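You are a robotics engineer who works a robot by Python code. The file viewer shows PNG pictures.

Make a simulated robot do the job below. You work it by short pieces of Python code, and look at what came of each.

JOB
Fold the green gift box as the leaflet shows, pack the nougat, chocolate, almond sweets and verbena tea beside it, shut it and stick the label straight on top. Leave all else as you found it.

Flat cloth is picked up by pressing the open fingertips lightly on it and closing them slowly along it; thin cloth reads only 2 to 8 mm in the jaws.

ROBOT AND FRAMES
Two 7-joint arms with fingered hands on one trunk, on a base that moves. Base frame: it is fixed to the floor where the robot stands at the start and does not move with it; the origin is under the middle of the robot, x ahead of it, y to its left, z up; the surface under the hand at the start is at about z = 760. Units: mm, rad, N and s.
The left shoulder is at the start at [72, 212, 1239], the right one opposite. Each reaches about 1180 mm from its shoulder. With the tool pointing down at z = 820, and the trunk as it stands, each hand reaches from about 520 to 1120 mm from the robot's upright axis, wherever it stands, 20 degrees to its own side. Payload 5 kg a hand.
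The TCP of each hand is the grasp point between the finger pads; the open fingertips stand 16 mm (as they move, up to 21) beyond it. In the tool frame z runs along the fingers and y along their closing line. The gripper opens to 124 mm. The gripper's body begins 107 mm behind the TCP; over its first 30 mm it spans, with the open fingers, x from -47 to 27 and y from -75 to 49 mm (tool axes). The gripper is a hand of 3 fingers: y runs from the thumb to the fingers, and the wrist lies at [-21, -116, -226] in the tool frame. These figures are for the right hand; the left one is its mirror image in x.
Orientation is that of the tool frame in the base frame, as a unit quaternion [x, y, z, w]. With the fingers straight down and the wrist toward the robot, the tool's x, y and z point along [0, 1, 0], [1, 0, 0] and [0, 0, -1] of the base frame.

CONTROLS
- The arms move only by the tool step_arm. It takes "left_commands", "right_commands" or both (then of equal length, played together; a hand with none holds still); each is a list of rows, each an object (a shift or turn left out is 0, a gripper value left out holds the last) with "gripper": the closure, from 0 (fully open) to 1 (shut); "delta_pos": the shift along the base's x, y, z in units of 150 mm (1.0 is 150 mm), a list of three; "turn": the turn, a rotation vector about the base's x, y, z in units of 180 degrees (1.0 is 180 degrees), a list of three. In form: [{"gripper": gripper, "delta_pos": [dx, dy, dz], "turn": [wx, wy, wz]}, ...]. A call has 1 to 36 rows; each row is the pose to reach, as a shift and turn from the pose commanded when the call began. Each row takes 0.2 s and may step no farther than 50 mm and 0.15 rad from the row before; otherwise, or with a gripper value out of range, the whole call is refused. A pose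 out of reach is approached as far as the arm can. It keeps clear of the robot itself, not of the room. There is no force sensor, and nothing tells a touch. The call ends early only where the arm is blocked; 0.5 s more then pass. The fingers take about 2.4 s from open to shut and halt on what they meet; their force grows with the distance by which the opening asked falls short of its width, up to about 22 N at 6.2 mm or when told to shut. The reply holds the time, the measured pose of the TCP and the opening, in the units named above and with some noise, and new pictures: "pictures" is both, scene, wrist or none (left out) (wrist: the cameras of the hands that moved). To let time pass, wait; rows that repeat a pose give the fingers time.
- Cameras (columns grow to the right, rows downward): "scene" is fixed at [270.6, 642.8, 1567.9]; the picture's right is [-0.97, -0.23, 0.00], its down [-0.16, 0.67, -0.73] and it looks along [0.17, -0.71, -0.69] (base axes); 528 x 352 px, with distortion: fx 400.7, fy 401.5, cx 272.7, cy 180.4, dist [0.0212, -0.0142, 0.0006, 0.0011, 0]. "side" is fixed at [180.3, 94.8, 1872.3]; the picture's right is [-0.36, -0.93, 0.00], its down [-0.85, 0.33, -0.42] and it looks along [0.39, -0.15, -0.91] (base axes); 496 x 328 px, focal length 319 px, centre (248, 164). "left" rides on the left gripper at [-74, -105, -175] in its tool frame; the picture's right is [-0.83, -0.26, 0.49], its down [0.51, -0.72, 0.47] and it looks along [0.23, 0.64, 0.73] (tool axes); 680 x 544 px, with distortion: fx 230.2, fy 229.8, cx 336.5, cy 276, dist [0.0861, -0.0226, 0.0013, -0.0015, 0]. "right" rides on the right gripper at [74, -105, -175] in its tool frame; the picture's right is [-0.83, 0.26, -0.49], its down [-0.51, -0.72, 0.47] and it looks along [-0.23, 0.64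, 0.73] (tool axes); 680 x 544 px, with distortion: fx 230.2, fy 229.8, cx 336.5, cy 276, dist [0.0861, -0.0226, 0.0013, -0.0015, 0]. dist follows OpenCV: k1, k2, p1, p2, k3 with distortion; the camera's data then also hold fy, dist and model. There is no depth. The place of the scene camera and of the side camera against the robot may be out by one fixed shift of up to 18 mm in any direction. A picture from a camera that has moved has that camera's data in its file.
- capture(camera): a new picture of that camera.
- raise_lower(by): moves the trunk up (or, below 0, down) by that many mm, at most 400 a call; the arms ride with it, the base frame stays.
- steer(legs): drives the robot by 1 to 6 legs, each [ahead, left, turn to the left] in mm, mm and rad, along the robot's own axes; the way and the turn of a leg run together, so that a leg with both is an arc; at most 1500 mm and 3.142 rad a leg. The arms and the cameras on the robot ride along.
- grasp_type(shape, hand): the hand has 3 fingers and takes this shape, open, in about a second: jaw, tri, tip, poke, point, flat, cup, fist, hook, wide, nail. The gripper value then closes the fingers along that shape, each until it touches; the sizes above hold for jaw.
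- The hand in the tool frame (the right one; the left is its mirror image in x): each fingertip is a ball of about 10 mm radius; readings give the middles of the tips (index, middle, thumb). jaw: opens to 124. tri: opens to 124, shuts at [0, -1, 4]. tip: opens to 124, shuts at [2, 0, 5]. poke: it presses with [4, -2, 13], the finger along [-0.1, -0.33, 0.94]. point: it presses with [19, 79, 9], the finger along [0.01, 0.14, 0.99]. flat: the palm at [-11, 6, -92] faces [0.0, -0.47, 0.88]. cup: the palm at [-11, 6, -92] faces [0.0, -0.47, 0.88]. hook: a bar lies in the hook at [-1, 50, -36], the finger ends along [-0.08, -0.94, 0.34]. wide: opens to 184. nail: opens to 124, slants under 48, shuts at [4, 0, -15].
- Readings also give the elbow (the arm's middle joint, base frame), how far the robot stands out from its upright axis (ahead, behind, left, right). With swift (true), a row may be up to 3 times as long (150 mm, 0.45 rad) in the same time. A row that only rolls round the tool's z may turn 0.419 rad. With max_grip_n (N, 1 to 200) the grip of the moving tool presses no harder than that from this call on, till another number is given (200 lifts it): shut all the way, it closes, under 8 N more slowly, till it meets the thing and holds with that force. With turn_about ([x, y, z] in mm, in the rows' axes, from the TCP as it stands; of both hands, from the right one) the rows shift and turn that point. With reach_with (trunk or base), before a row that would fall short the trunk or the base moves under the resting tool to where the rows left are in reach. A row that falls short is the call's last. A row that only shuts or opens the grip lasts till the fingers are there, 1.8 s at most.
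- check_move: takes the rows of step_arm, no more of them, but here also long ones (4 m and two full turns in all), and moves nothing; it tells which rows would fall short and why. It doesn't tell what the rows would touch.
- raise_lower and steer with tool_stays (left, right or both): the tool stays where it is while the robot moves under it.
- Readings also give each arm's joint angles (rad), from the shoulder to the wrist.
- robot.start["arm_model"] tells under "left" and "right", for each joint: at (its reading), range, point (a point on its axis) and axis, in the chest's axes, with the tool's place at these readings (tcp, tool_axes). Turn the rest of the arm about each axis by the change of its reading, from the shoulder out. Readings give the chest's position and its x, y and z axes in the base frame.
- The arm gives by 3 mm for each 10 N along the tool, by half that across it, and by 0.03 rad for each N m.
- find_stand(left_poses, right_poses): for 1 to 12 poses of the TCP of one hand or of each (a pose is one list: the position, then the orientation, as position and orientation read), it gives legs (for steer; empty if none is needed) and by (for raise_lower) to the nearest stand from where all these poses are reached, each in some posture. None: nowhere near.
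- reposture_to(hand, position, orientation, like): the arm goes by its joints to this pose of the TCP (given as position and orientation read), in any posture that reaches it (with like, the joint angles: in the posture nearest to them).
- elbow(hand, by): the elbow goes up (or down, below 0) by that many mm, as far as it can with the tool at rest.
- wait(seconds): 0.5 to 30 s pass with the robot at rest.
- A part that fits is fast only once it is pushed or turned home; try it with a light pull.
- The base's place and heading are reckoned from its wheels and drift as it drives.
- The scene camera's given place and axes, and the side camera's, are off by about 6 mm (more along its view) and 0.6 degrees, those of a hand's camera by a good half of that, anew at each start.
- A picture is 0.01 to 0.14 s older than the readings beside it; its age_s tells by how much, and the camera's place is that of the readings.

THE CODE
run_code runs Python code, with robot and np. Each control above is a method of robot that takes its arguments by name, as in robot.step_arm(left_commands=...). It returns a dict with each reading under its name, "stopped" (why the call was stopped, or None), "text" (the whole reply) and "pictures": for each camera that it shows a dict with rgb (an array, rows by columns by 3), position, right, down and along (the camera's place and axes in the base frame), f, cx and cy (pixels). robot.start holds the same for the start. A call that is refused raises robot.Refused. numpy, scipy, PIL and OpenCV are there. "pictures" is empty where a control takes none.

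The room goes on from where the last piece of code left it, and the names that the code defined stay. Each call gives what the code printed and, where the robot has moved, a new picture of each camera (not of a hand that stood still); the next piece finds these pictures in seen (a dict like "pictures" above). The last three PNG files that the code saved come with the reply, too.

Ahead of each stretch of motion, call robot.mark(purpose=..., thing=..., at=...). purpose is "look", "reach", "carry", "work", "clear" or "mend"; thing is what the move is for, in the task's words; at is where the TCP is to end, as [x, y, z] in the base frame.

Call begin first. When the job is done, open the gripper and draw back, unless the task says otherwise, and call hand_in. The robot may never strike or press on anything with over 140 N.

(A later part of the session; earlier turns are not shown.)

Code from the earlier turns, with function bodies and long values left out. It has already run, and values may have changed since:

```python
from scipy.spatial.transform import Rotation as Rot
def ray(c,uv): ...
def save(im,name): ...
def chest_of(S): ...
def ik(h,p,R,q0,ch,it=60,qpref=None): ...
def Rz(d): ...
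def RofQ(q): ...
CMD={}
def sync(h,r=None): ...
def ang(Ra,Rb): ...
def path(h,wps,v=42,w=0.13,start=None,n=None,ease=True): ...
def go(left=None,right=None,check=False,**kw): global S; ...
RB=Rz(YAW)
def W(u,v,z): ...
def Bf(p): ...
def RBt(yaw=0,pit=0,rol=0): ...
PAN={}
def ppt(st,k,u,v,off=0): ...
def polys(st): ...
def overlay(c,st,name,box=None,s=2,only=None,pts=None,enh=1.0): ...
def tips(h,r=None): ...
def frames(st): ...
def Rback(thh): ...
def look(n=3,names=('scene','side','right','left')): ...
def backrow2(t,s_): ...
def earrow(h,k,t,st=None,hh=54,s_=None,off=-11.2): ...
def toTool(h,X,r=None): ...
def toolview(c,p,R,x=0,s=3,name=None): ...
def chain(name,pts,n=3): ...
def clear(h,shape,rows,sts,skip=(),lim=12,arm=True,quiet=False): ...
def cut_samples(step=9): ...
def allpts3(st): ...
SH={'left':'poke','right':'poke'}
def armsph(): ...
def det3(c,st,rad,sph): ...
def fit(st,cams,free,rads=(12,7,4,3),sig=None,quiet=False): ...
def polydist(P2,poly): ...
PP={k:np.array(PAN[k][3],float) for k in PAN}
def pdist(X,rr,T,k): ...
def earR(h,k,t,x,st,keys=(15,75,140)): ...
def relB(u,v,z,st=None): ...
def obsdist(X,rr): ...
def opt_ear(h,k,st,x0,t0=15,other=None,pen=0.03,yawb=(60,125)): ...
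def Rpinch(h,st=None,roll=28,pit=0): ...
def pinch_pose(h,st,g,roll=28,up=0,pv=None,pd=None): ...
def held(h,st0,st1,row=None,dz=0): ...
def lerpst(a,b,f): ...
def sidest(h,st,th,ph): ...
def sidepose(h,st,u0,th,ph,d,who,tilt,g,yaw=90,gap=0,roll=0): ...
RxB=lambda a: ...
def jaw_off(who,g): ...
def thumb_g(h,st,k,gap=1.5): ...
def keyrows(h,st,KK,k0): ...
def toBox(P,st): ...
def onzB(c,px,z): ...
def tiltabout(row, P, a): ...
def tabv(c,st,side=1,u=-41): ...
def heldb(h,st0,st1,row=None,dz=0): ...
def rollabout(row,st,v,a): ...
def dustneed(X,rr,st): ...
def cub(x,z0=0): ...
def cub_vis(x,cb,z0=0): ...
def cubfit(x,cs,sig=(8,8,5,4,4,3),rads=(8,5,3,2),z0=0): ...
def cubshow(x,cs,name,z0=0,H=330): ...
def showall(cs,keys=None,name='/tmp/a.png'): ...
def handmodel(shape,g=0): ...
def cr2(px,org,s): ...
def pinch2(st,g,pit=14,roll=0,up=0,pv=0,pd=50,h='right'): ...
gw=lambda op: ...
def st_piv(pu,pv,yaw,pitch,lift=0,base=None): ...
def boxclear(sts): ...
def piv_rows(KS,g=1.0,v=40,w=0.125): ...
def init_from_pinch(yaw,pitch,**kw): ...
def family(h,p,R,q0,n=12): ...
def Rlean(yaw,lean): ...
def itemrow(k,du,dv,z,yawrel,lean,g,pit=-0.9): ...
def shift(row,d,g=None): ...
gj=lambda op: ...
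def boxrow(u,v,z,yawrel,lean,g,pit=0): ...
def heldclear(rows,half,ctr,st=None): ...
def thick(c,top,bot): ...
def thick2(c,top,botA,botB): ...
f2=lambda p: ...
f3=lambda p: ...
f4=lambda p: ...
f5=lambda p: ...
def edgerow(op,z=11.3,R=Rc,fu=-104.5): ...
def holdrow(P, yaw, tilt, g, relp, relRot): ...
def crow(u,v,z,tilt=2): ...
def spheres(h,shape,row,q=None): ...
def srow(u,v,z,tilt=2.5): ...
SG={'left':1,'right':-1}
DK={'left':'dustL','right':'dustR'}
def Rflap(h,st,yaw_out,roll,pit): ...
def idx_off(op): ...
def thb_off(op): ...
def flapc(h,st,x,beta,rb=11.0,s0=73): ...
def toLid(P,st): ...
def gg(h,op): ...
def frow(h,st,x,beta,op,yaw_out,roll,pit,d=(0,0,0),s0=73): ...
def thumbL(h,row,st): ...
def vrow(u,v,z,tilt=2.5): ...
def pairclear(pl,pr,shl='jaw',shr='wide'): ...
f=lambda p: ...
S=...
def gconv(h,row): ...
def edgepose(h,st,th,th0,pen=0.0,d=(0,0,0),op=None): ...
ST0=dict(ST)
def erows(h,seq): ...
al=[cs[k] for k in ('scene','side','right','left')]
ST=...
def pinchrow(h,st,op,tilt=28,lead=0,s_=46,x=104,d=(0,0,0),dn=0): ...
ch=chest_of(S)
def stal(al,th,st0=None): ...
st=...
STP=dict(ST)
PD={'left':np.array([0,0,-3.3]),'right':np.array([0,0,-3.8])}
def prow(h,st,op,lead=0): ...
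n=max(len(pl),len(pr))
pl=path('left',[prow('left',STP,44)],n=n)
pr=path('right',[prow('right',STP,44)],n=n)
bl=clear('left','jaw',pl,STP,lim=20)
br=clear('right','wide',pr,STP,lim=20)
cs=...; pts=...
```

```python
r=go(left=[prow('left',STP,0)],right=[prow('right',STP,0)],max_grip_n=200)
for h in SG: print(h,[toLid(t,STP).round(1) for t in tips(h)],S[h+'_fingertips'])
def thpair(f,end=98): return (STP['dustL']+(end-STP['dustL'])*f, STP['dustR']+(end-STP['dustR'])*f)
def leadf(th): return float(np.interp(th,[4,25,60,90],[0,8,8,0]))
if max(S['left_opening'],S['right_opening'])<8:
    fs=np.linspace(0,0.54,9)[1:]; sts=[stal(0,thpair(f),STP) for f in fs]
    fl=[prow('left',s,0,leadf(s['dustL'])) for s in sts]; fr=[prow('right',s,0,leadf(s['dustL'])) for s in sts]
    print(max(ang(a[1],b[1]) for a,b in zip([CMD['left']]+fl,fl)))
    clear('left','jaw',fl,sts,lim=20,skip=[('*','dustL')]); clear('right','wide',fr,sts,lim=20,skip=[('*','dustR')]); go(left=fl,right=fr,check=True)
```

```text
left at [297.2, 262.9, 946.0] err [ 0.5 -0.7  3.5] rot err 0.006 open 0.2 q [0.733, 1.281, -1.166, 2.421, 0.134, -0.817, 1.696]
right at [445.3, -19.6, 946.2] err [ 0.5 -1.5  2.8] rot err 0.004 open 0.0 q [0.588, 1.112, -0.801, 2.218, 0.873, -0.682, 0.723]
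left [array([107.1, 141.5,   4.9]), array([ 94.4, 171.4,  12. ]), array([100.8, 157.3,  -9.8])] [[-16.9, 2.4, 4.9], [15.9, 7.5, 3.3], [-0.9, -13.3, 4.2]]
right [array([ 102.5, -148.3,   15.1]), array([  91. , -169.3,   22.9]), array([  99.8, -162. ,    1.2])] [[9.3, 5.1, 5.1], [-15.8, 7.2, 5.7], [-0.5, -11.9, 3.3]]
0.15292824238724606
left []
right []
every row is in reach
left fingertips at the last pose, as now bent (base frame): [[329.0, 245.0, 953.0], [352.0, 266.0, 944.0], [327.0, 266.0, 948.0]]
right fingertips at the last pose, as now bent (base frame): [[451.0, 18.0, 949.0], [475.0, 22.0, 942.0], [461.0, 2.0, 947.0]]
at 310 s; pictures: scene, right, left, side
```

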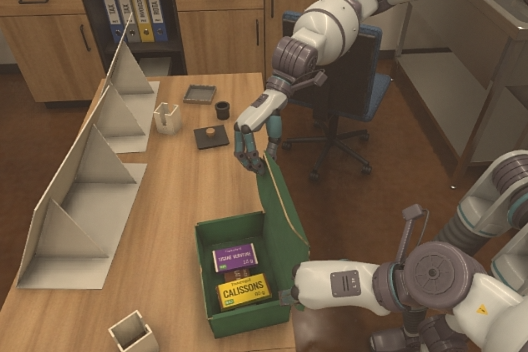

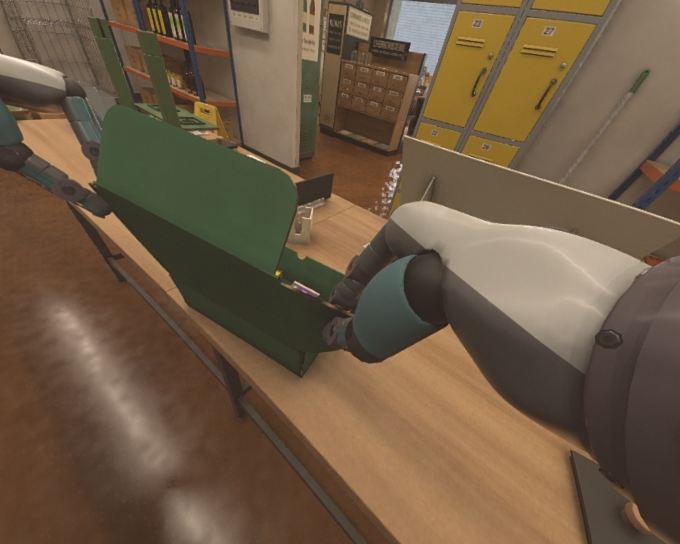

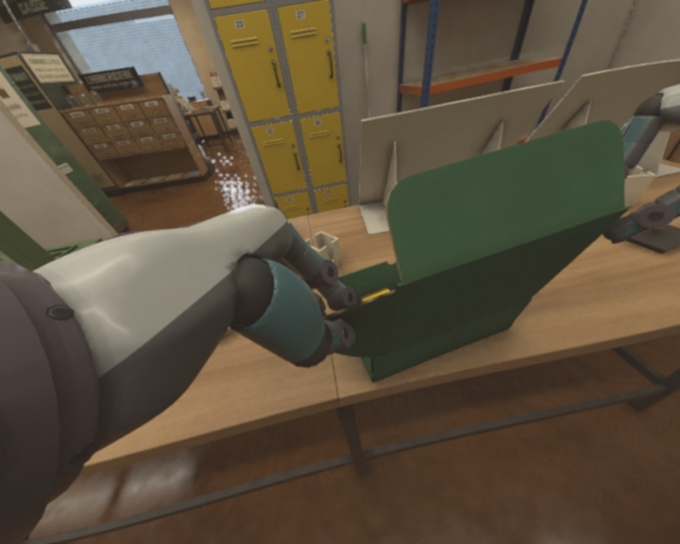

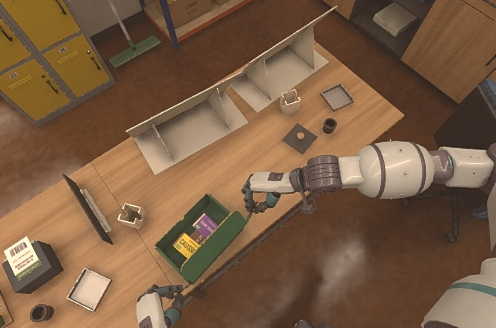

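```python
DN={'left':3.3,'right':2.3}
def prow(h,st,op,lead=0,f=1.0):
    r_=pinchrow(h,st,op,tilt=26,lead=lead,s_=50,x=104,d=PD[h],dn=DN[h]*f)
    if SH[h]=='wide' and op>0: r_[2]=gw(op+4)
    return r_
fs=np.linspace(0,0.54,10)[1:]; sts=[stal(0,thpair(f),STP) for f in fs]
fl=[prow('left',s,0,leadf(s['dustL']),min(1,(i+1)/3)) for i,s in enumerate(sts)]; fr=[prow('right',s,0,leadf(s['dustL']),min(1,(i+1)/3)) for i,s in enumerate(sts)]
robot.mark(purpose='work',thing='dust flaps of the gift box',at=fl[-1][0].tolist())
r=go(left=fl,right=fr)
for h in SG: print(h,[toLid(t,STP).round(1) for t in tips(h)],S[h+'_fingertips'])
cs=look(3); pts=np.vstack([tips(h) for h in SG]); st=sts[-1]
save(np.hstack([overlay(cs['left'],st,None,(280,100,640,420),s=2.1,pts=pts,enh=1.5),overlay(cs['right'],st,None,(40,100,400,420),s=2.1,pts=pts,enh=1.3)]),'/tmp/a.png')
save(np.hstack([overlay(cs['scene'],st,None,(180,120,350,340),s=3.82,pts=pts),overlay(cs['side'],st,None,(140,170,290,320),s=5.6,pts=pts)]),'/tmp/b.png')
```

```text
left at [342.2, 258.7, 952.0] err [ 0.2 -0.6  3.7] rot err 0.011 open 0.2 q [1.3, 1.141, -1.491, 2.025, 1.737, -0.675, -0.264]
right at [461.8, 16.4, 951.4] err [ 0.3 -1.7  3.3] rot err 0.012 open 0.0 q [0.991, 0.874, -0.995, 1.843, 1.702, -1.141, -0.504]
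left [array([104.1, 124.4,  34.4]), array([ 94.6, 136.9,  55.8]), array([102.9, 144.3,  33. ])] [[-11.1, 6.0, 5.8], [15.4, 4.7, 3.5], [-3.5, -12.3, 3.2]]
right [array([ 103.2, -124.9,   36.4]), array([  93.5, -135.3,   56.4]), array([ 101.3, -145.7,   36.4])] [[9.5, 6.2, 5.0], [-14.9, 4.2, 4.1], [1.5, -13.1, 3.3]]
at 313 s; pictures: scene, right, left, side, a.png, b.png
```

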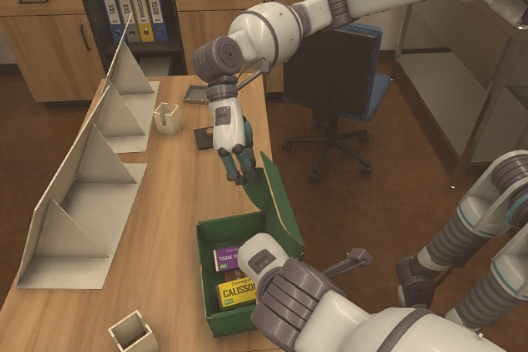

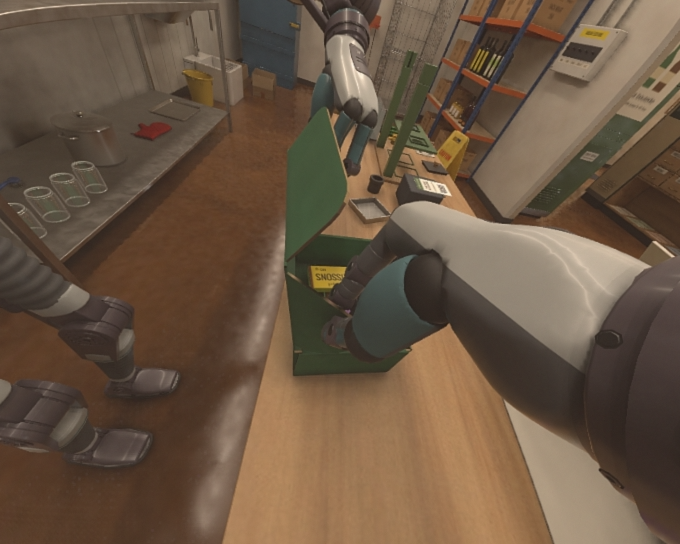

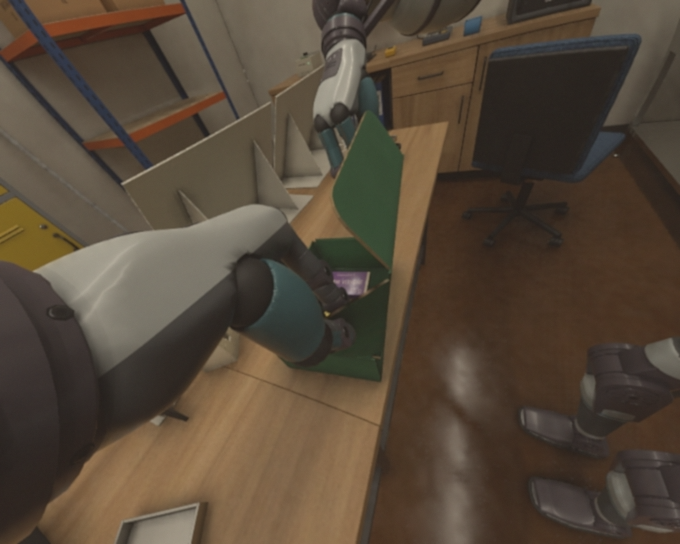

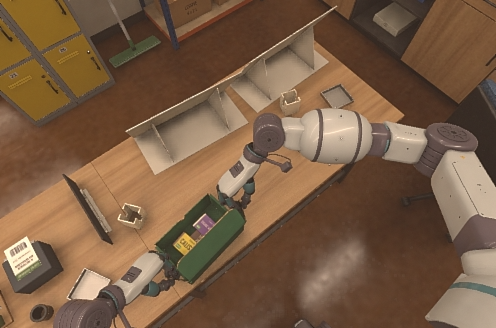

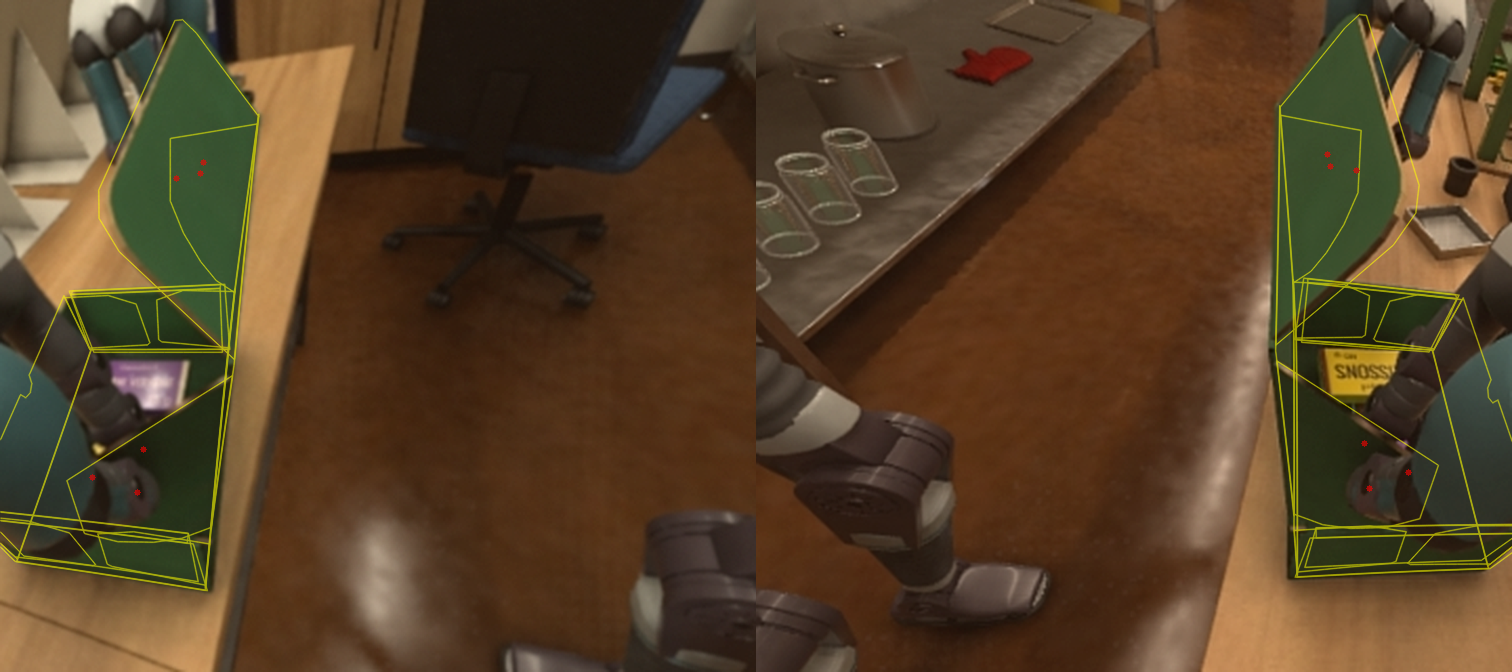

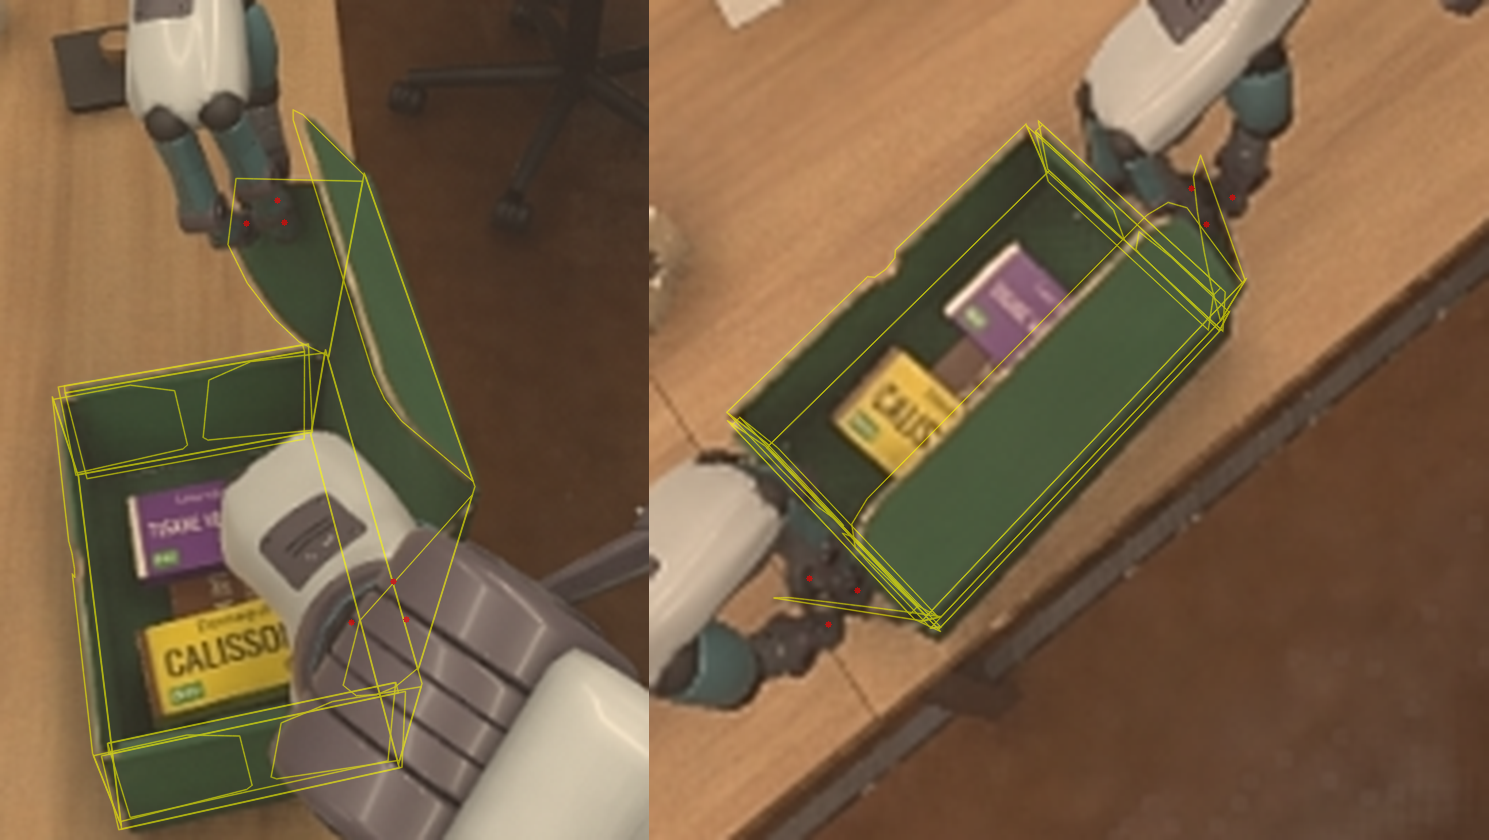

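```python
fs=np.linspace(0.54,1,7)[1:]; sts=[stal(0,thpair(f,97),STP) for f in fs]
fl=[prow('left',s,0,leadf(s['dustL'])) for s in sts]; fr=[prow('right',s,0,leadf(s['dustL'])) for s in sts]
print(max(ang(a[1],b[1]) for a,b in zip([CMD['left']]+fl,fl))); clear('left','jaw',fl,sts,lim=20,skip=[('*','dustL')]); pairclear(fl,fr)
r=go(left=fl,right=fr)
for h in SG: print(h,[toLid(t,STP).round(1) for t in tips(h)],S[h+'_fingertips'])
cs=look(3); pts=np.vstack([tips(h) for h in SG]); st=sts[-1]
save(np.hstack([overlay(cs['left'],st,None,(280,100,640,420),s=2.1,pts=pts,enh=1.5),overlay(cs['right'],st,None,(40,100,400,420),s=2.1,pts=pts,enh=1.3)]),'/tmp/a.png')
save(np.hstack([overlay(cs['scene'],st,None,(180,120,350,340),s=3.82,pts=pts),overlay(cs['side'],st,None,(140,170,290,320),s=5.6,pts=pts)]),'/tmp/b.png')
```

```text
0.12383692819317084
left [(9.6, 5, 'index', 'tuck'), (11.8, 5, 'palm', 'tuck')]
pair (90, 5, 'middle', 'middle') [ 1.4  0.9 -1.5  1.8  1.9 -1.1 -0.8] [ 1.1  0.7 -1.1  1.7  1.8 -1.5 -0.8]
left at [362.1, 229.5, 952.8] err [-1.2 -0.7  3.5] rot err 0.011 open 0.2 q [1.377, 0.894, -1.48, 1.817, 1.927, -1.112, -0.74]
right at [454.4, 47.9, 952.0] err [ 2.3 -0.5  3.2] rot err 0.011 open 0.0 q [1.136, 0.679, -1.098, 1.677, 1.765, -1.475, -0.838]
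left [array([105.1,  98. ,  35.6]), array([93.7, 92.7, 59.8]), array([102.9, 112.8,  45.6])] [[-11.0, 3.9, 4.6], [16.2, 6.4, 4.2], [-2.6, -11.9, 2.9]]
right [array([101.1, -97.4,  43.7]), array([ 93.5, -96.5,  62.7]), array([ 100.3, -115.2,   52.5])] [[5.1, 6.5, 4.8], [-15.3, 5.2, 3.4], [-1.2, -12.2, 2.5]]
at 314 s; pictures: scene, right, left, side, a.png, b.png
```

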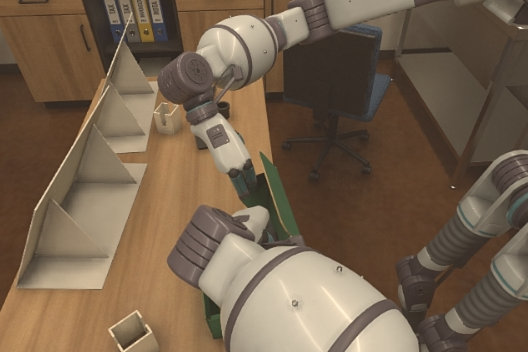

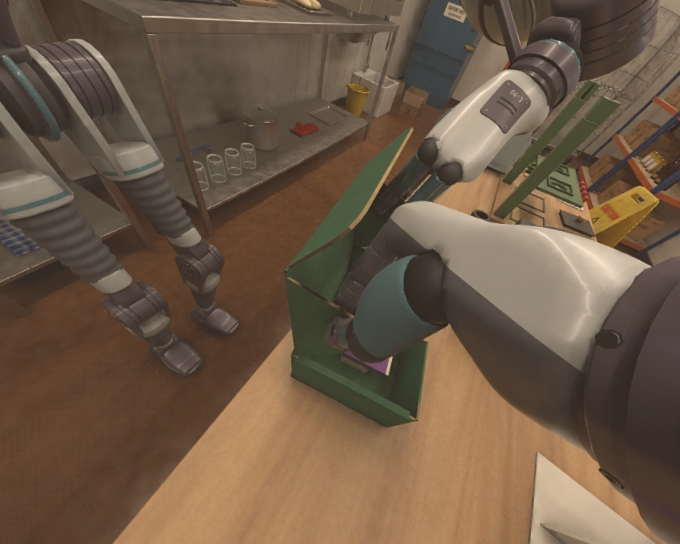

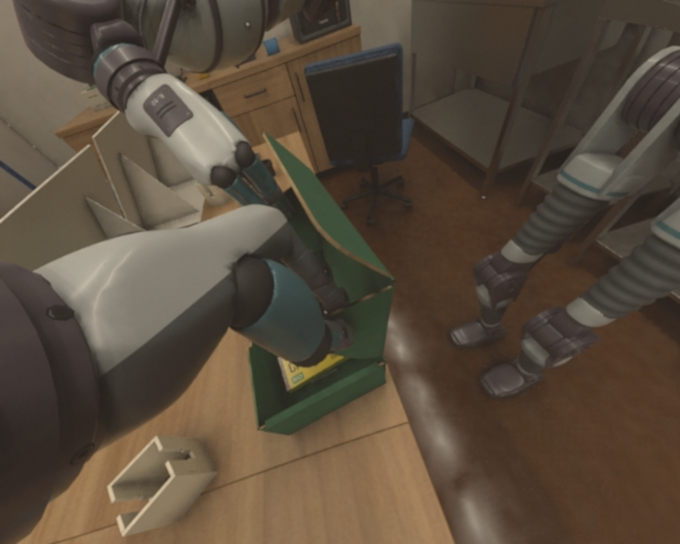

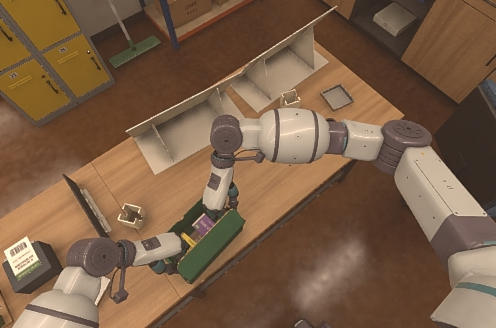

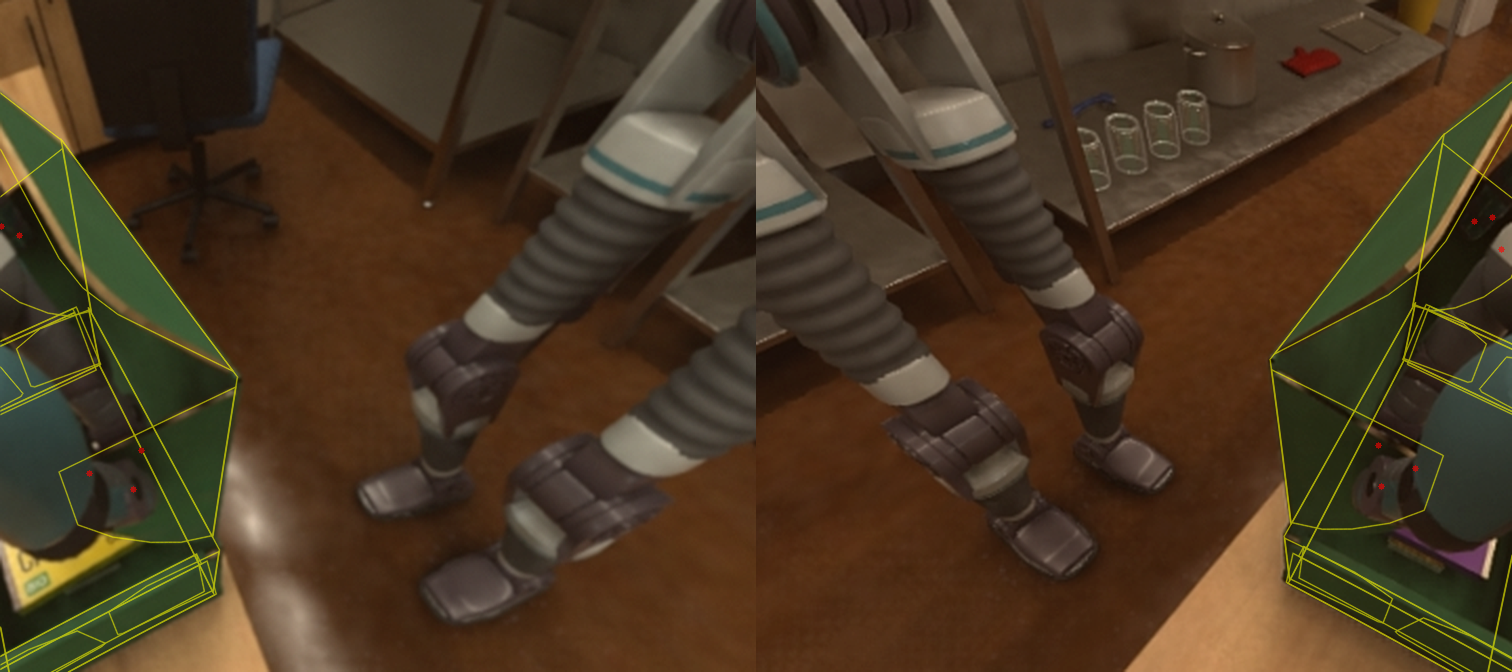

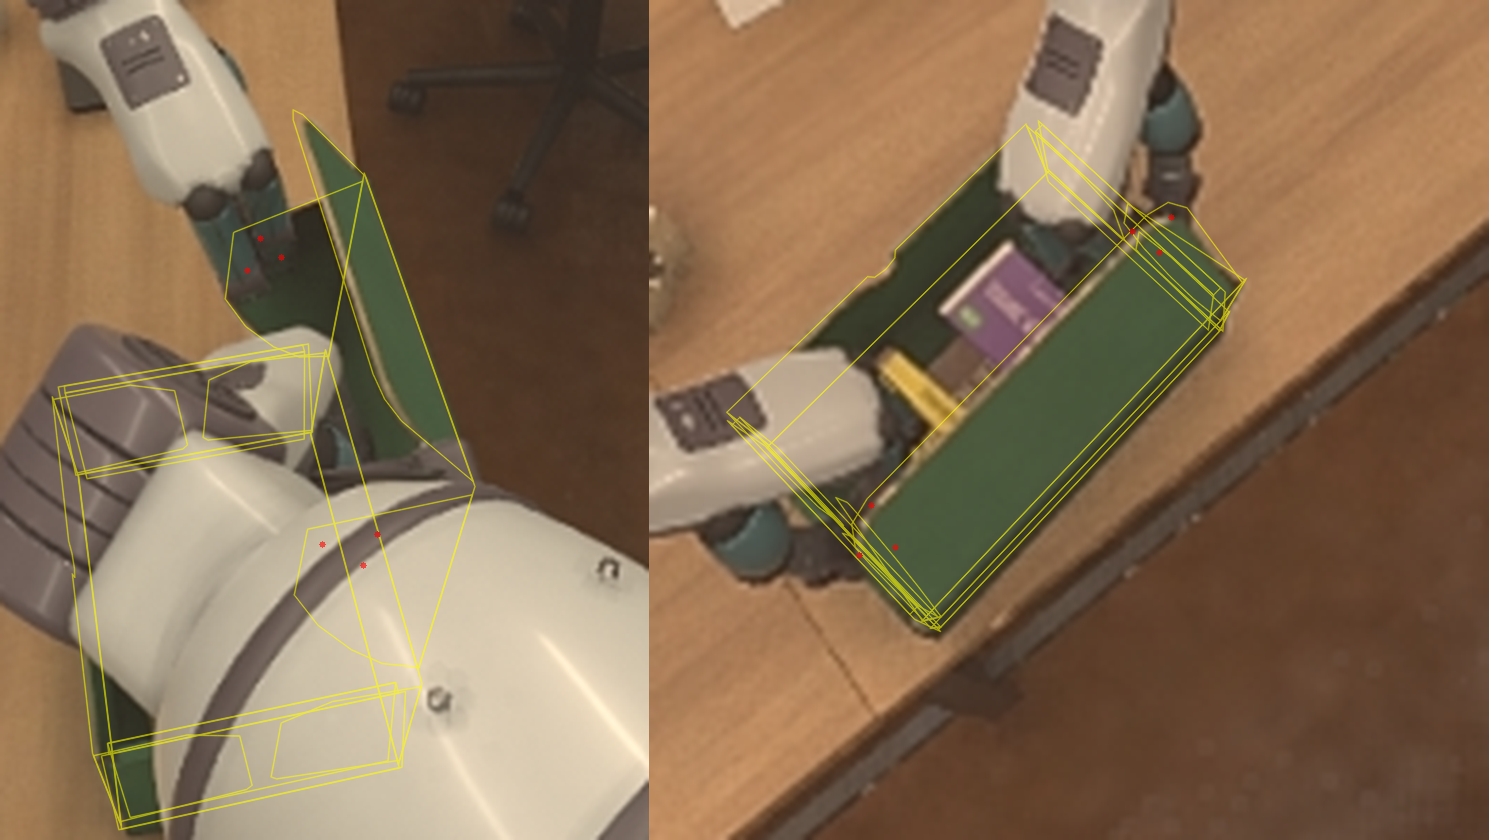

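```python
als=[4,10,16,22,28,33,37,39]; ths=[97,97,97,97,97,96,93,91.5]
sts=[stal(a_,t_,STP) for a_,t_ in zip(als,ths)]
fl=[prow('left',s,0) for s in sts]; fr=[prow('right',s,0) for s in sts]
print(max(ang(a[1],b[1]) for a,b in zip([CMD['left']]+fl,fl))); clear('left','jaw',fl,sts,lim=35,skip=[('*','dustL'),('*','tuck'),('*','lid')]); clear('right','wide',fr,sts,lim=35,skip=[('*','dustR'),('*','tuck'),('*','lid')]); pairclear(fl,fr); go(left=fl,right=fr,check=True)
print(np.array([toBox(p,sts[-1]) for p in polys(sts[-1])['dustL']]).round(1))
```

```text
0.10471975511966002
left []
right [(24.1, 7, 'wrist', 'easel')]
pair (90, 4, 'middle', 'middle') [ 1.3  0.6 -1.5  1.   2.4 -1.6 -0.8] [ 1.2  0.3 -1.2  0.8  2.  -1.9 -0.9]
every row is in reach
left fingertips at the last pose, as now bent (base frame): [[415.0, 256.0, 914.0], [430.0, 261.0, 892.0], [414.0, 273.0, 908.0]]
right fingertips at the last pose, as now bent (base frame): [[507.0, 75.0, 908.0], [519.0, 80.0, 891.0], [520.0, 61.0, 904.0]]
[[-79.5 110.   84. ]
 [-60.3 109.5  77.4]
 [-38.2 109.   79.4]
 [ -9.8 108.5  88.3]
 [ 16.3 108.1 103.1]
 [ 42.7 108.1 147.9]
 [ -7.  110.  207.3]]
at 314 s; pictures: scene, side
```

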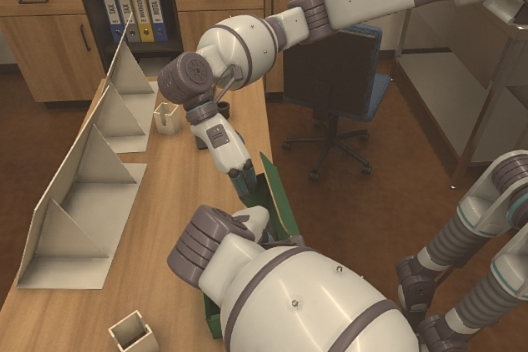

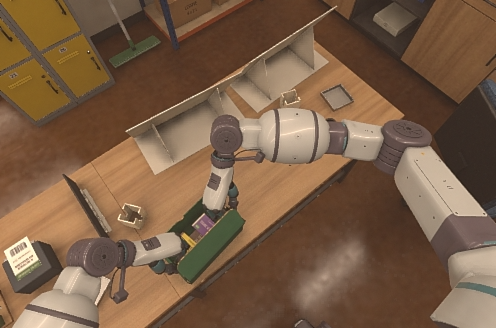

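```python
robot.mark(purpose='work',thing='lid of the gift box',at=fl[-1][0].tolist())
r=go(left=fl,right=fr); st=sts[-1]
for h in SG: print(h,[toLid(t,st).round(1) for t in tips(h)],S[h+'_fingertips'])
cs=look(3); pts=np.vstack([tips(h) for h in SG])
save(np.hstack([overlay(cs['left'],st,None,(220,160,480,460),s=2.8,pts=pts,enh=1.6),overlay(cs['right'],st,None,(200,160,460,460),s=2.8,pts=pts,enh=1.4)]),'/tmp/a.png')
save(np.hstack([overlay(cs['scene'],st,None,(180,120,350,340),s=3.82,pts=pts),overlay(cs['side'],st,None,(140,170,290,320),s=5.6,pts=pts)]),'/tmp/b.png')
save(np.hstack([overlay(cs['left'],None,None,(220,160,480,460),s=2.8,enh=1.9),overlay(cs['right'],None,None,(200,160,460,460),s=2.8,enh=1.7)]),'/tmp/c.png')
```

```text
left at [422.6, 264.0, 908.5] err [-0.9 -0.8  4.4] rot err 0.008 open 0.2 q [1.306, 0.559, -1.492, 1.028, 2.381, -1.621, -0.806]
right at [517.6, 73.2, 906.1] err [ 1.3 -1.2  2.5] rot err 0.012 open 0.0 q [1.22, 0.291, -1.159, 0.763, 2.016, -1.923, -0.855]
left [array([103.1,  99.6,  37.4]), array([94.6, 98.7, 61.7]), array([101.8, 117.1,  46.6])] [[-9.2, 5.7, 5.9], [16.4, 6.1, 3.0], [-0.6, -12.0, 3.2]]
right [array([ 102.9, -102.2,   39.2]), array([  93.2, -101.1,   62.5]), array([ 101.1, -120.2,   48.8])] [[10.5, 6.1, 5.4], [-14.7, 6.7, 4.1], [1.4, -12.1, 3.0]]
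at 316 s; pictures: scene, right, left, side, a.png, b.png, c.png
```

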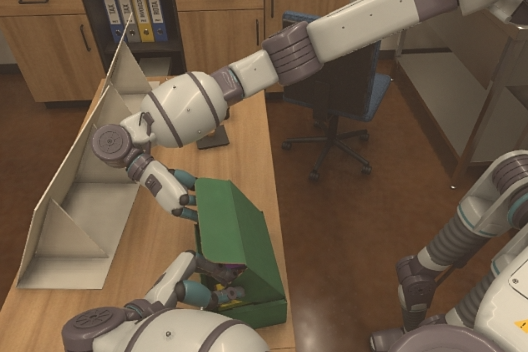

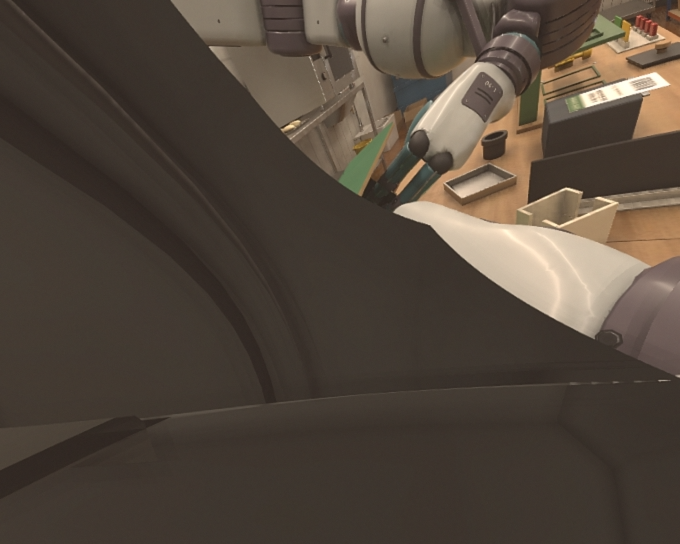

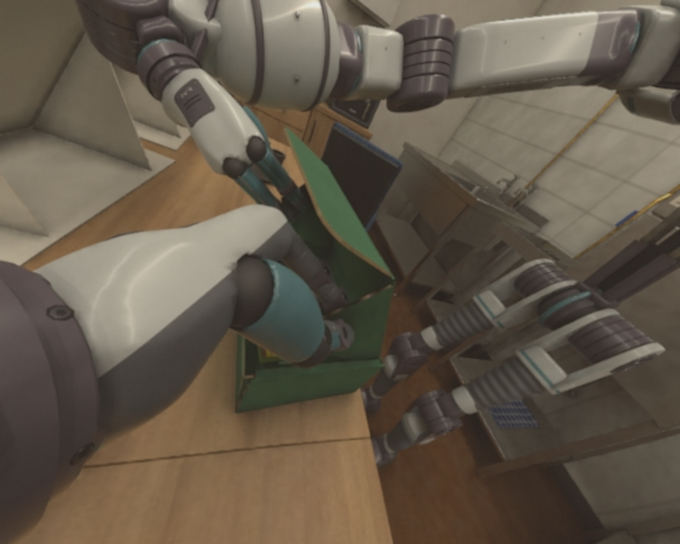

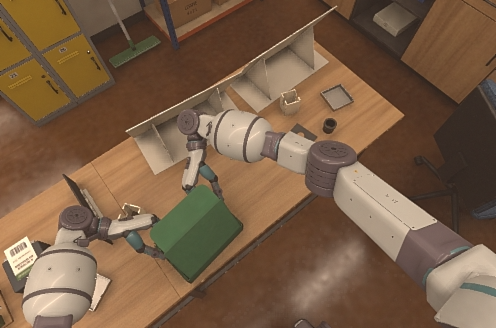

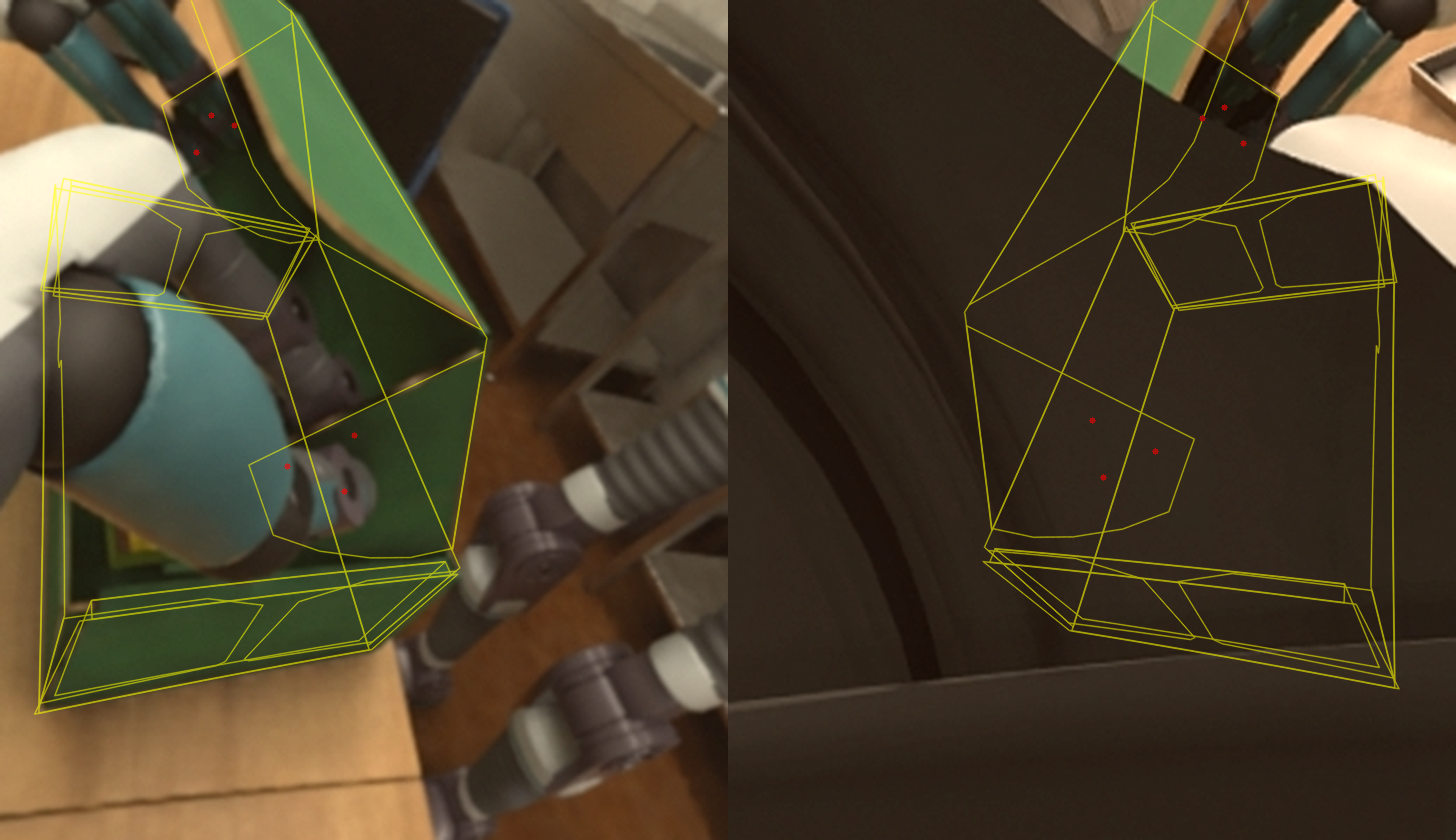

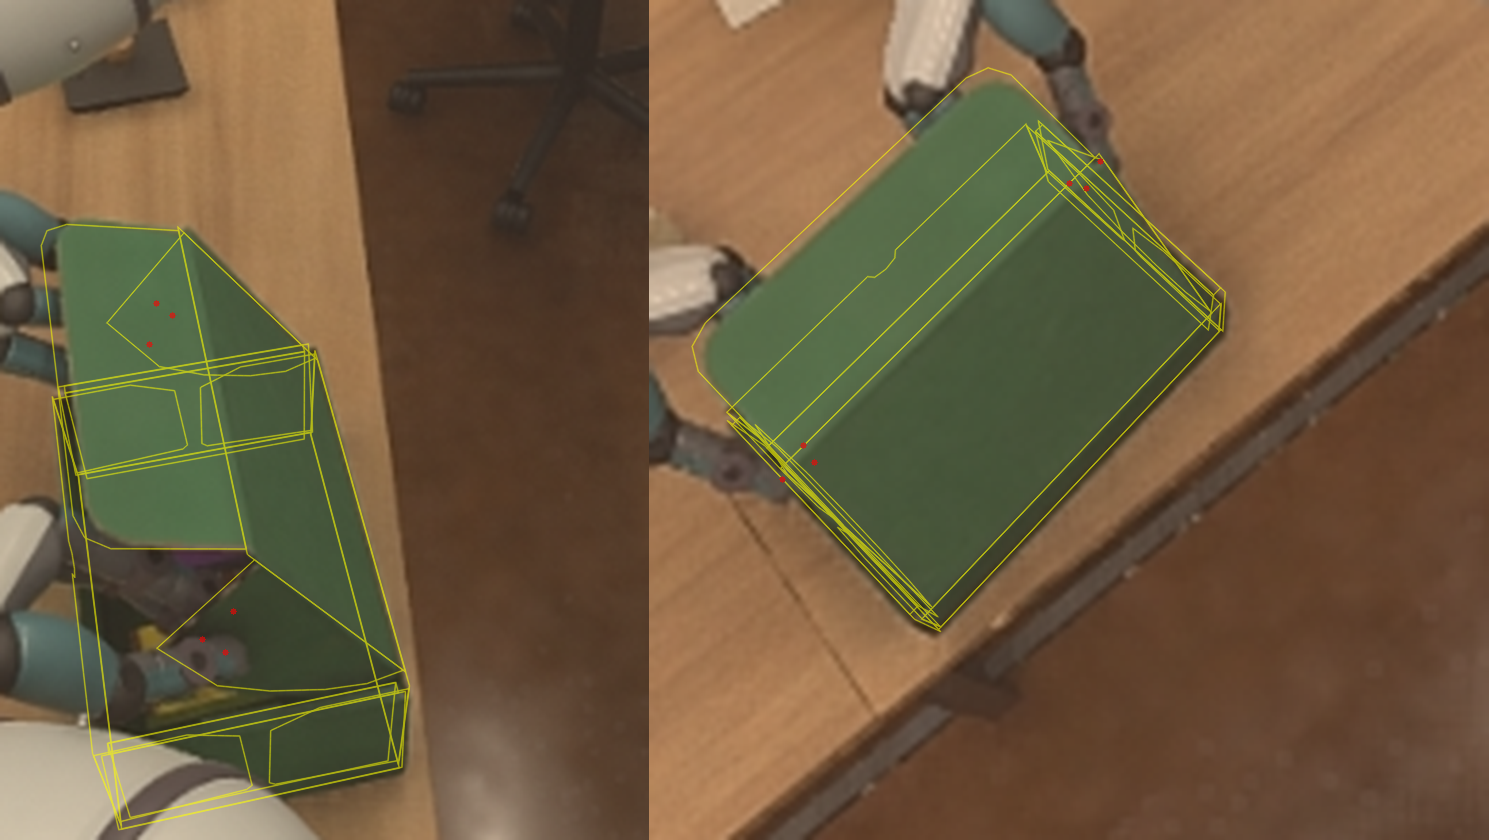

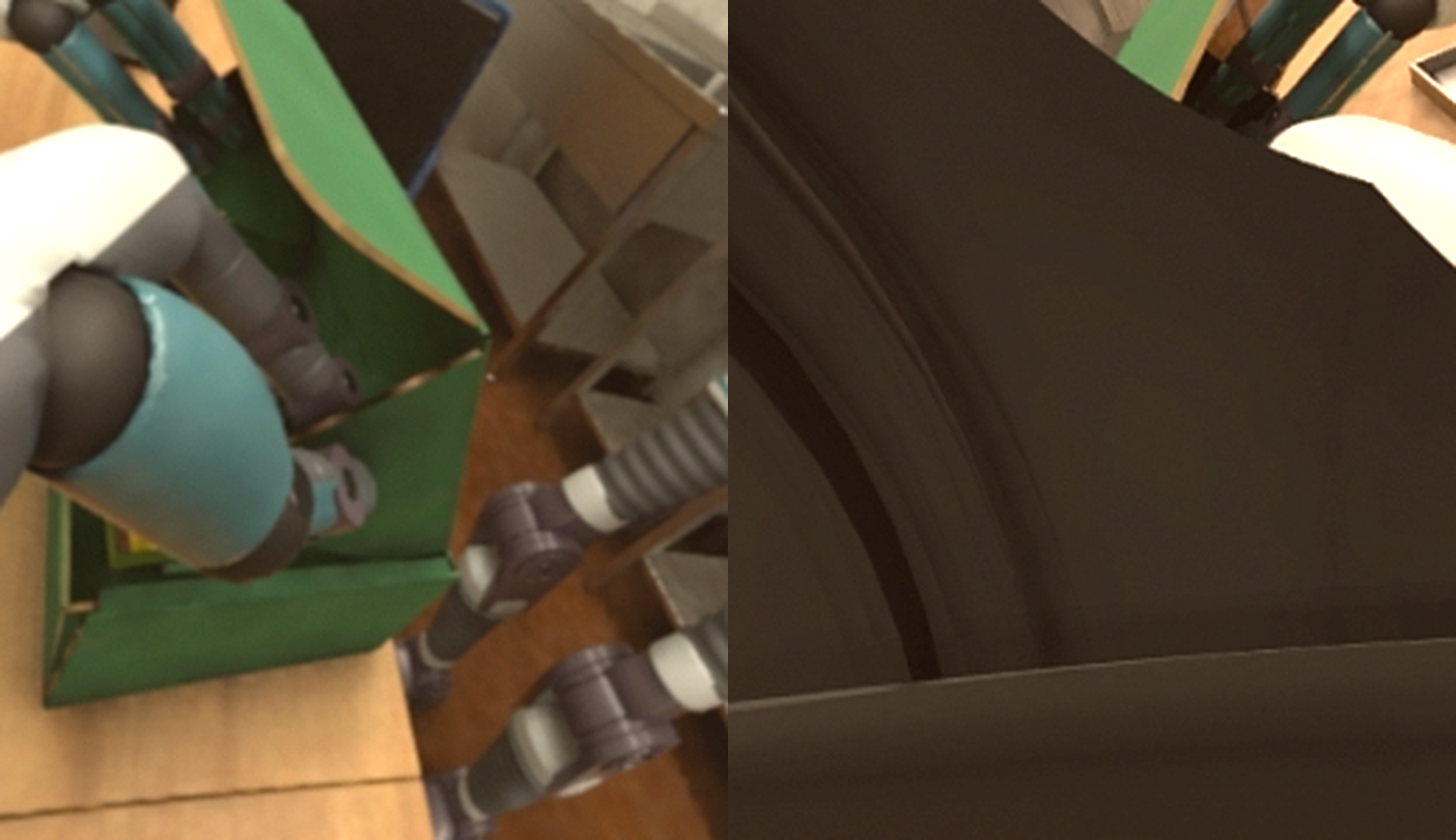

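```python
al=[cs[k] for k in ('scene','side','left')]
st=fit(dict(sts[-1],u=7,back=89,lid=sts[-1]['lid']-2),al,['u','v','yaw','back','lid','front'],rads=(5,3,2),sig=dict(u=3,back=2,lid=3,front=2))
print(st['back']+st['lid']-90)
# tuck tip edge: rays through points on it, seen from three cameras, in the lid's (x, off) plane
def raylid(c,px):
    o,d=ray(c,px); a=toLid(Bf(o),st); b=toLid(Bf(o+100*d),st); return a[[0,2]],(b-a)[[0,2]]/np.linalg.norm((b-a)[[0,2]])
obs=[(cs['scene'],cr2((70,380),(180,120),3.82)),(cs['side'],cr2((835-649,208),(140,170),5.6)),(cs['left'],cr2((236,60),(220,160),2.8))]
A=np.zeros((2,2)); b=np.zeros(2)
for c,px in obs:
    o,d=raylid(c,px); M=np.eye(2)-np.outer(d,d); A+=M; b+=M@o
X=np.linalg.solve(A,b); print(X,np.hypot(X[0]-151.5,X[1]),np.degrees(np.arctan2(X[1],X[0]-151.5)),[np.linalg.norm((np.eye(2)-np.outer(d,d))@(X-o)).round(1) for o,d in [raylid(*z) for z in obs]])
print([toBox(p,st).round(1) for p in polys(st)['topL']])
save(np.hstack([overlay(cs['scene'],st,None,(180,150,320,340),s=4.42),overlay(cs['left'],st,None,(220,110,440,430),s=2.625,enh=1.5),overlay(cs['side'],st,None,(145,175,255,290),s=840/115)]),'/tmp/b.png')
```

```text
[94, 158, 117] rms 0.73 {'u': '9.3(0.3)', 'v': '23.0(0.2)', 'yaw': '5.7(0.1)', 'back': '88.5(0.3)', 'lid': '31.0(0.3)', 'front': '84.1(1.2)'}
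29.44916452915288
[207.2  48.7] 73.9689666946743 41.13766640091491 [np.float64(1.1), np.float64(0.8), np.float64(0.4)]
[array([ 74.3, 120.8,  82. ]), array([ 74.3, 114.8,  81.9]), array([-74.3, 114.8,  81.9]), array([-74.3, 120.8,  82. ])]
Traceback (most recent call last):
  File "code214", line 13, in <module>
    save(np.hstack([overlay(cs['scene'],st,None,(180,150,320,340),s=4.42),overlay(cs['left'],st,None,(220,110,440,430),s=2.625,enh=1.5),overlay(cs['side'],st,None,(145,175,255,290),s=840/115)]),'/tmp/b.png')
         ~~~~~~~~~^^^^^^^^^^^^^^^^^^^^^^^^^^^^^^^^^^^^^^^^^^^^^^^^^^^^^^^^^^^^^^^^^^^^^^^^^^^^^^^^^^^^^^^^^^^^^^^^^^^^^^^^^^^^^^^^^^^^^^^^^^^^^^^^^^^^^^^^^^^^^^^^^^^^^^^^^^^^^^^^^^^^^^^^^^^^^^^
ValueError: all the input array dimensions except for the concatenation axis must match exactly, but along dimension 0, the array at index 0 has size 839 and the array at index 1 has size 840
at 316 s; pictures: none, as the robot has not moved
```

```python
ST=dict(st,tuck=41.1,dustL=89.5,dustR=89.5)
PAN['tuck']=(PAN['tuck'][0],PAN['tuck'][1],PAN['tuck'][2],[(-310,106),(-364,105),(-378,98),(-384,84),(-384,-84),(-378,-98),(-364,-105),(-310,-106)]); PP['tuck']=np.array(PAN['tuck'][3],float) if isinstance(PP,dict) else None
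def stt(alpha,th,st0=None,back=None):
    st0=st0 or ST; bk=st0['back'] if back is None else back
    return dict(st0,back=bk,lid=alpha+90-bk,tuck=th)
OPS=52
def straddle(st,r,gt=0.0,gf=0.0,op=OPS,v=0.0,d=(0,0,0)):
    g=gj(op); of=np.array(jaw_off('f',g)); ot=np.array(thb_off(op)); D=np.hypot(*(of-ot)[1:])
    Pf=ppt(st,'tuck',-310-r,v,-11.3-gf)
    aa=np.arange(-20,120,0.05); Rl,tl=frames(st)['lid']; Pt=np.c_[-310+aa,0*aa+v,0*aa-11.8-gt]@Rl.T+tl
    i=np.argmin(np.abs(np.linalg.norm(Pt-Pf,axis=1)-D)); dv=Rz(st['yaw']).T@(Pf-Pt[i])
    pit=np.degrees(np.arctan2(-dv[2],dv[0])-np.arctan2((of-ot)[2],(of-ot)[1]))
    R=RBt(st['yaw'],pit); return [W(*(Pf+Rz(st['yaw'])@np.array(d,float)))-R@of,R,gw(op+4.5)],aa[i],pit
for a_,t_,r_ in ((29.5,41,53),(33,60,52),(37,85,50),(42,105,49),(50,111,48),(65,111,48)):
    row,a2,pit=straddle(stt(a_,t_),r_,1); print(a_,t_,round(a2),round(pit),Bf(row[0]).round())
sync('right'); a=CMD['right']; sw=ST
def xr(yaw,x,s_,op,tilt,dn=0): r_=pinchrow('right',dict(ST,dustR=90),op,tilt=tilt,lead=yaw-90,s_=s_,x=x,dn=dn); r_[2]=gw(op+3); return r_
opn=[a[0],a[1],gw(46)]
end=straddle(stt(29.5,41),53,14,14)[0]
wp=[xr(72,106,66,64,20,-4),xr(45,112,78,76,10,-34),(W(*relB(38,-178,205)),RBt(ST['yaw']+12,-5,12),gw(76)),(W(*relB(8,-150,246)),RBt(ST['yaw']+3,-28,6),gw(62)),shift(end,(-4,-60,8)),end]
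pr=path('right',wp,start=opn,v=36); print(len(pr))
clear('right','wide',[opn]+pr,ST,lim=25); pairclear([CMD['left']],[opn]+pr); go(right=[opn]+pr,check=True);
q=np.array(S['right_joint angles'])
for i,r_ in enumerate(pr):
    q,ep,er,p_=ik('right',r_[0],r_[1],q,chest_of(S),it=10)
    if i%3==0: print(i,q.round(2),Bf(p_[3]).round(),Bf(p_[5]).round())
```

```text
29.5 41 13 -29 [ 18.  27. 230.]
33 60 14 -12 [ 30.  29. 216.]
37 85 22 5 [ 35.  29. 195.]
42 105 37 12 [ 34.  29. 173.]
50 111 44 18 [ 40.  30. 154.]
65 111 44 33 [ 55.  31. 123.]
22
right [(14.1, 22, 'mtip', 'tuck'), (14.5, 22, 'itip', 'tuck'), (14.8, 22, 'ttip', 'lid'), (15.1, 22, 'ttip', 'tuck'), (18.9, 0, 'index', 'tuck'), (18.9, 0, 'ttip', 'dustR'), (19.3, 7, 'mtip', 'inR'), (19.3, 7, 'mtip', 'topR'), (19.9, 6, 'itip', 'dustR'), (19.9, 7, 'mtip', 'sideR'), (20.3, 0, 'thumb', 'dustR'), (20.5, 7, 'mtip', 'front'), (21.5, 22, 'middle', 'tuck'), (22.2, 7, 'mtip', 'earFR'), (23.4, 0, 'palm', 'tuck'), (24.4, 0, 'wrist', 'easel'), (24.4, 6, 'index', 'dustR'), (24.9, 0, 'mtip', 'dustR')]
pair (63, 22, 'index', 'itip') [ 1.3  0.6 -1.5  1.   2.4 -1.6 -0.8] [ 0.9  0.5 -1.2  2.2 -0.2 -1.5  1.2]
every row is in reach
right fingertips at the last pose, as now bent (base frame): [[458.0, 179.0, 1003.0], [468.0, 156.0, 1004.0], [447.0, 164.0, 997.0]]
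0 [ 1.2  0.3 -1.1  0.8  2.  -1.9 -0.8] [-159. -340.  368.] [ 243. -185.  262.]
3 [ 1.2  0.5 -1.1  1.1  1.9 -1.6 -0.5] [-187. -416.  374.] [ 204. -217.  306.]
6 [ 1.2  0.7 -1.2  1.4  1.7 -1.3 -0.1] [-212. -476.  397.] [ 156. -233.  350.]
9 [ 1.2  0.8 -1.2  1.7  1.4 -1.   0.2] [-270. -549.  414.] [  65. -261.  382.]
12 [ 1.1  1.  -1.1  2.   0.9 -0.9  0.7] [-320. -592.  426.] [ -27. -261.  409.]
15 [ 0.9  1.  -1.1  2.2  0.3 -0.9  1.2] [-361. -600.  395.] [-127. -223.  402.]
18 [ 0.8  0.8 -1.1  2.3 -0.1 -1.3  1.2] [-328. -531.  323.] [-188. -117.  400.]
21 [ 0.9  0.5 -1.2  2.2 -0.2 -1.5  1.2] [-278. -433.  279.] [-189.  -15.  395.]
at 316 s; pictures: scene, side
```

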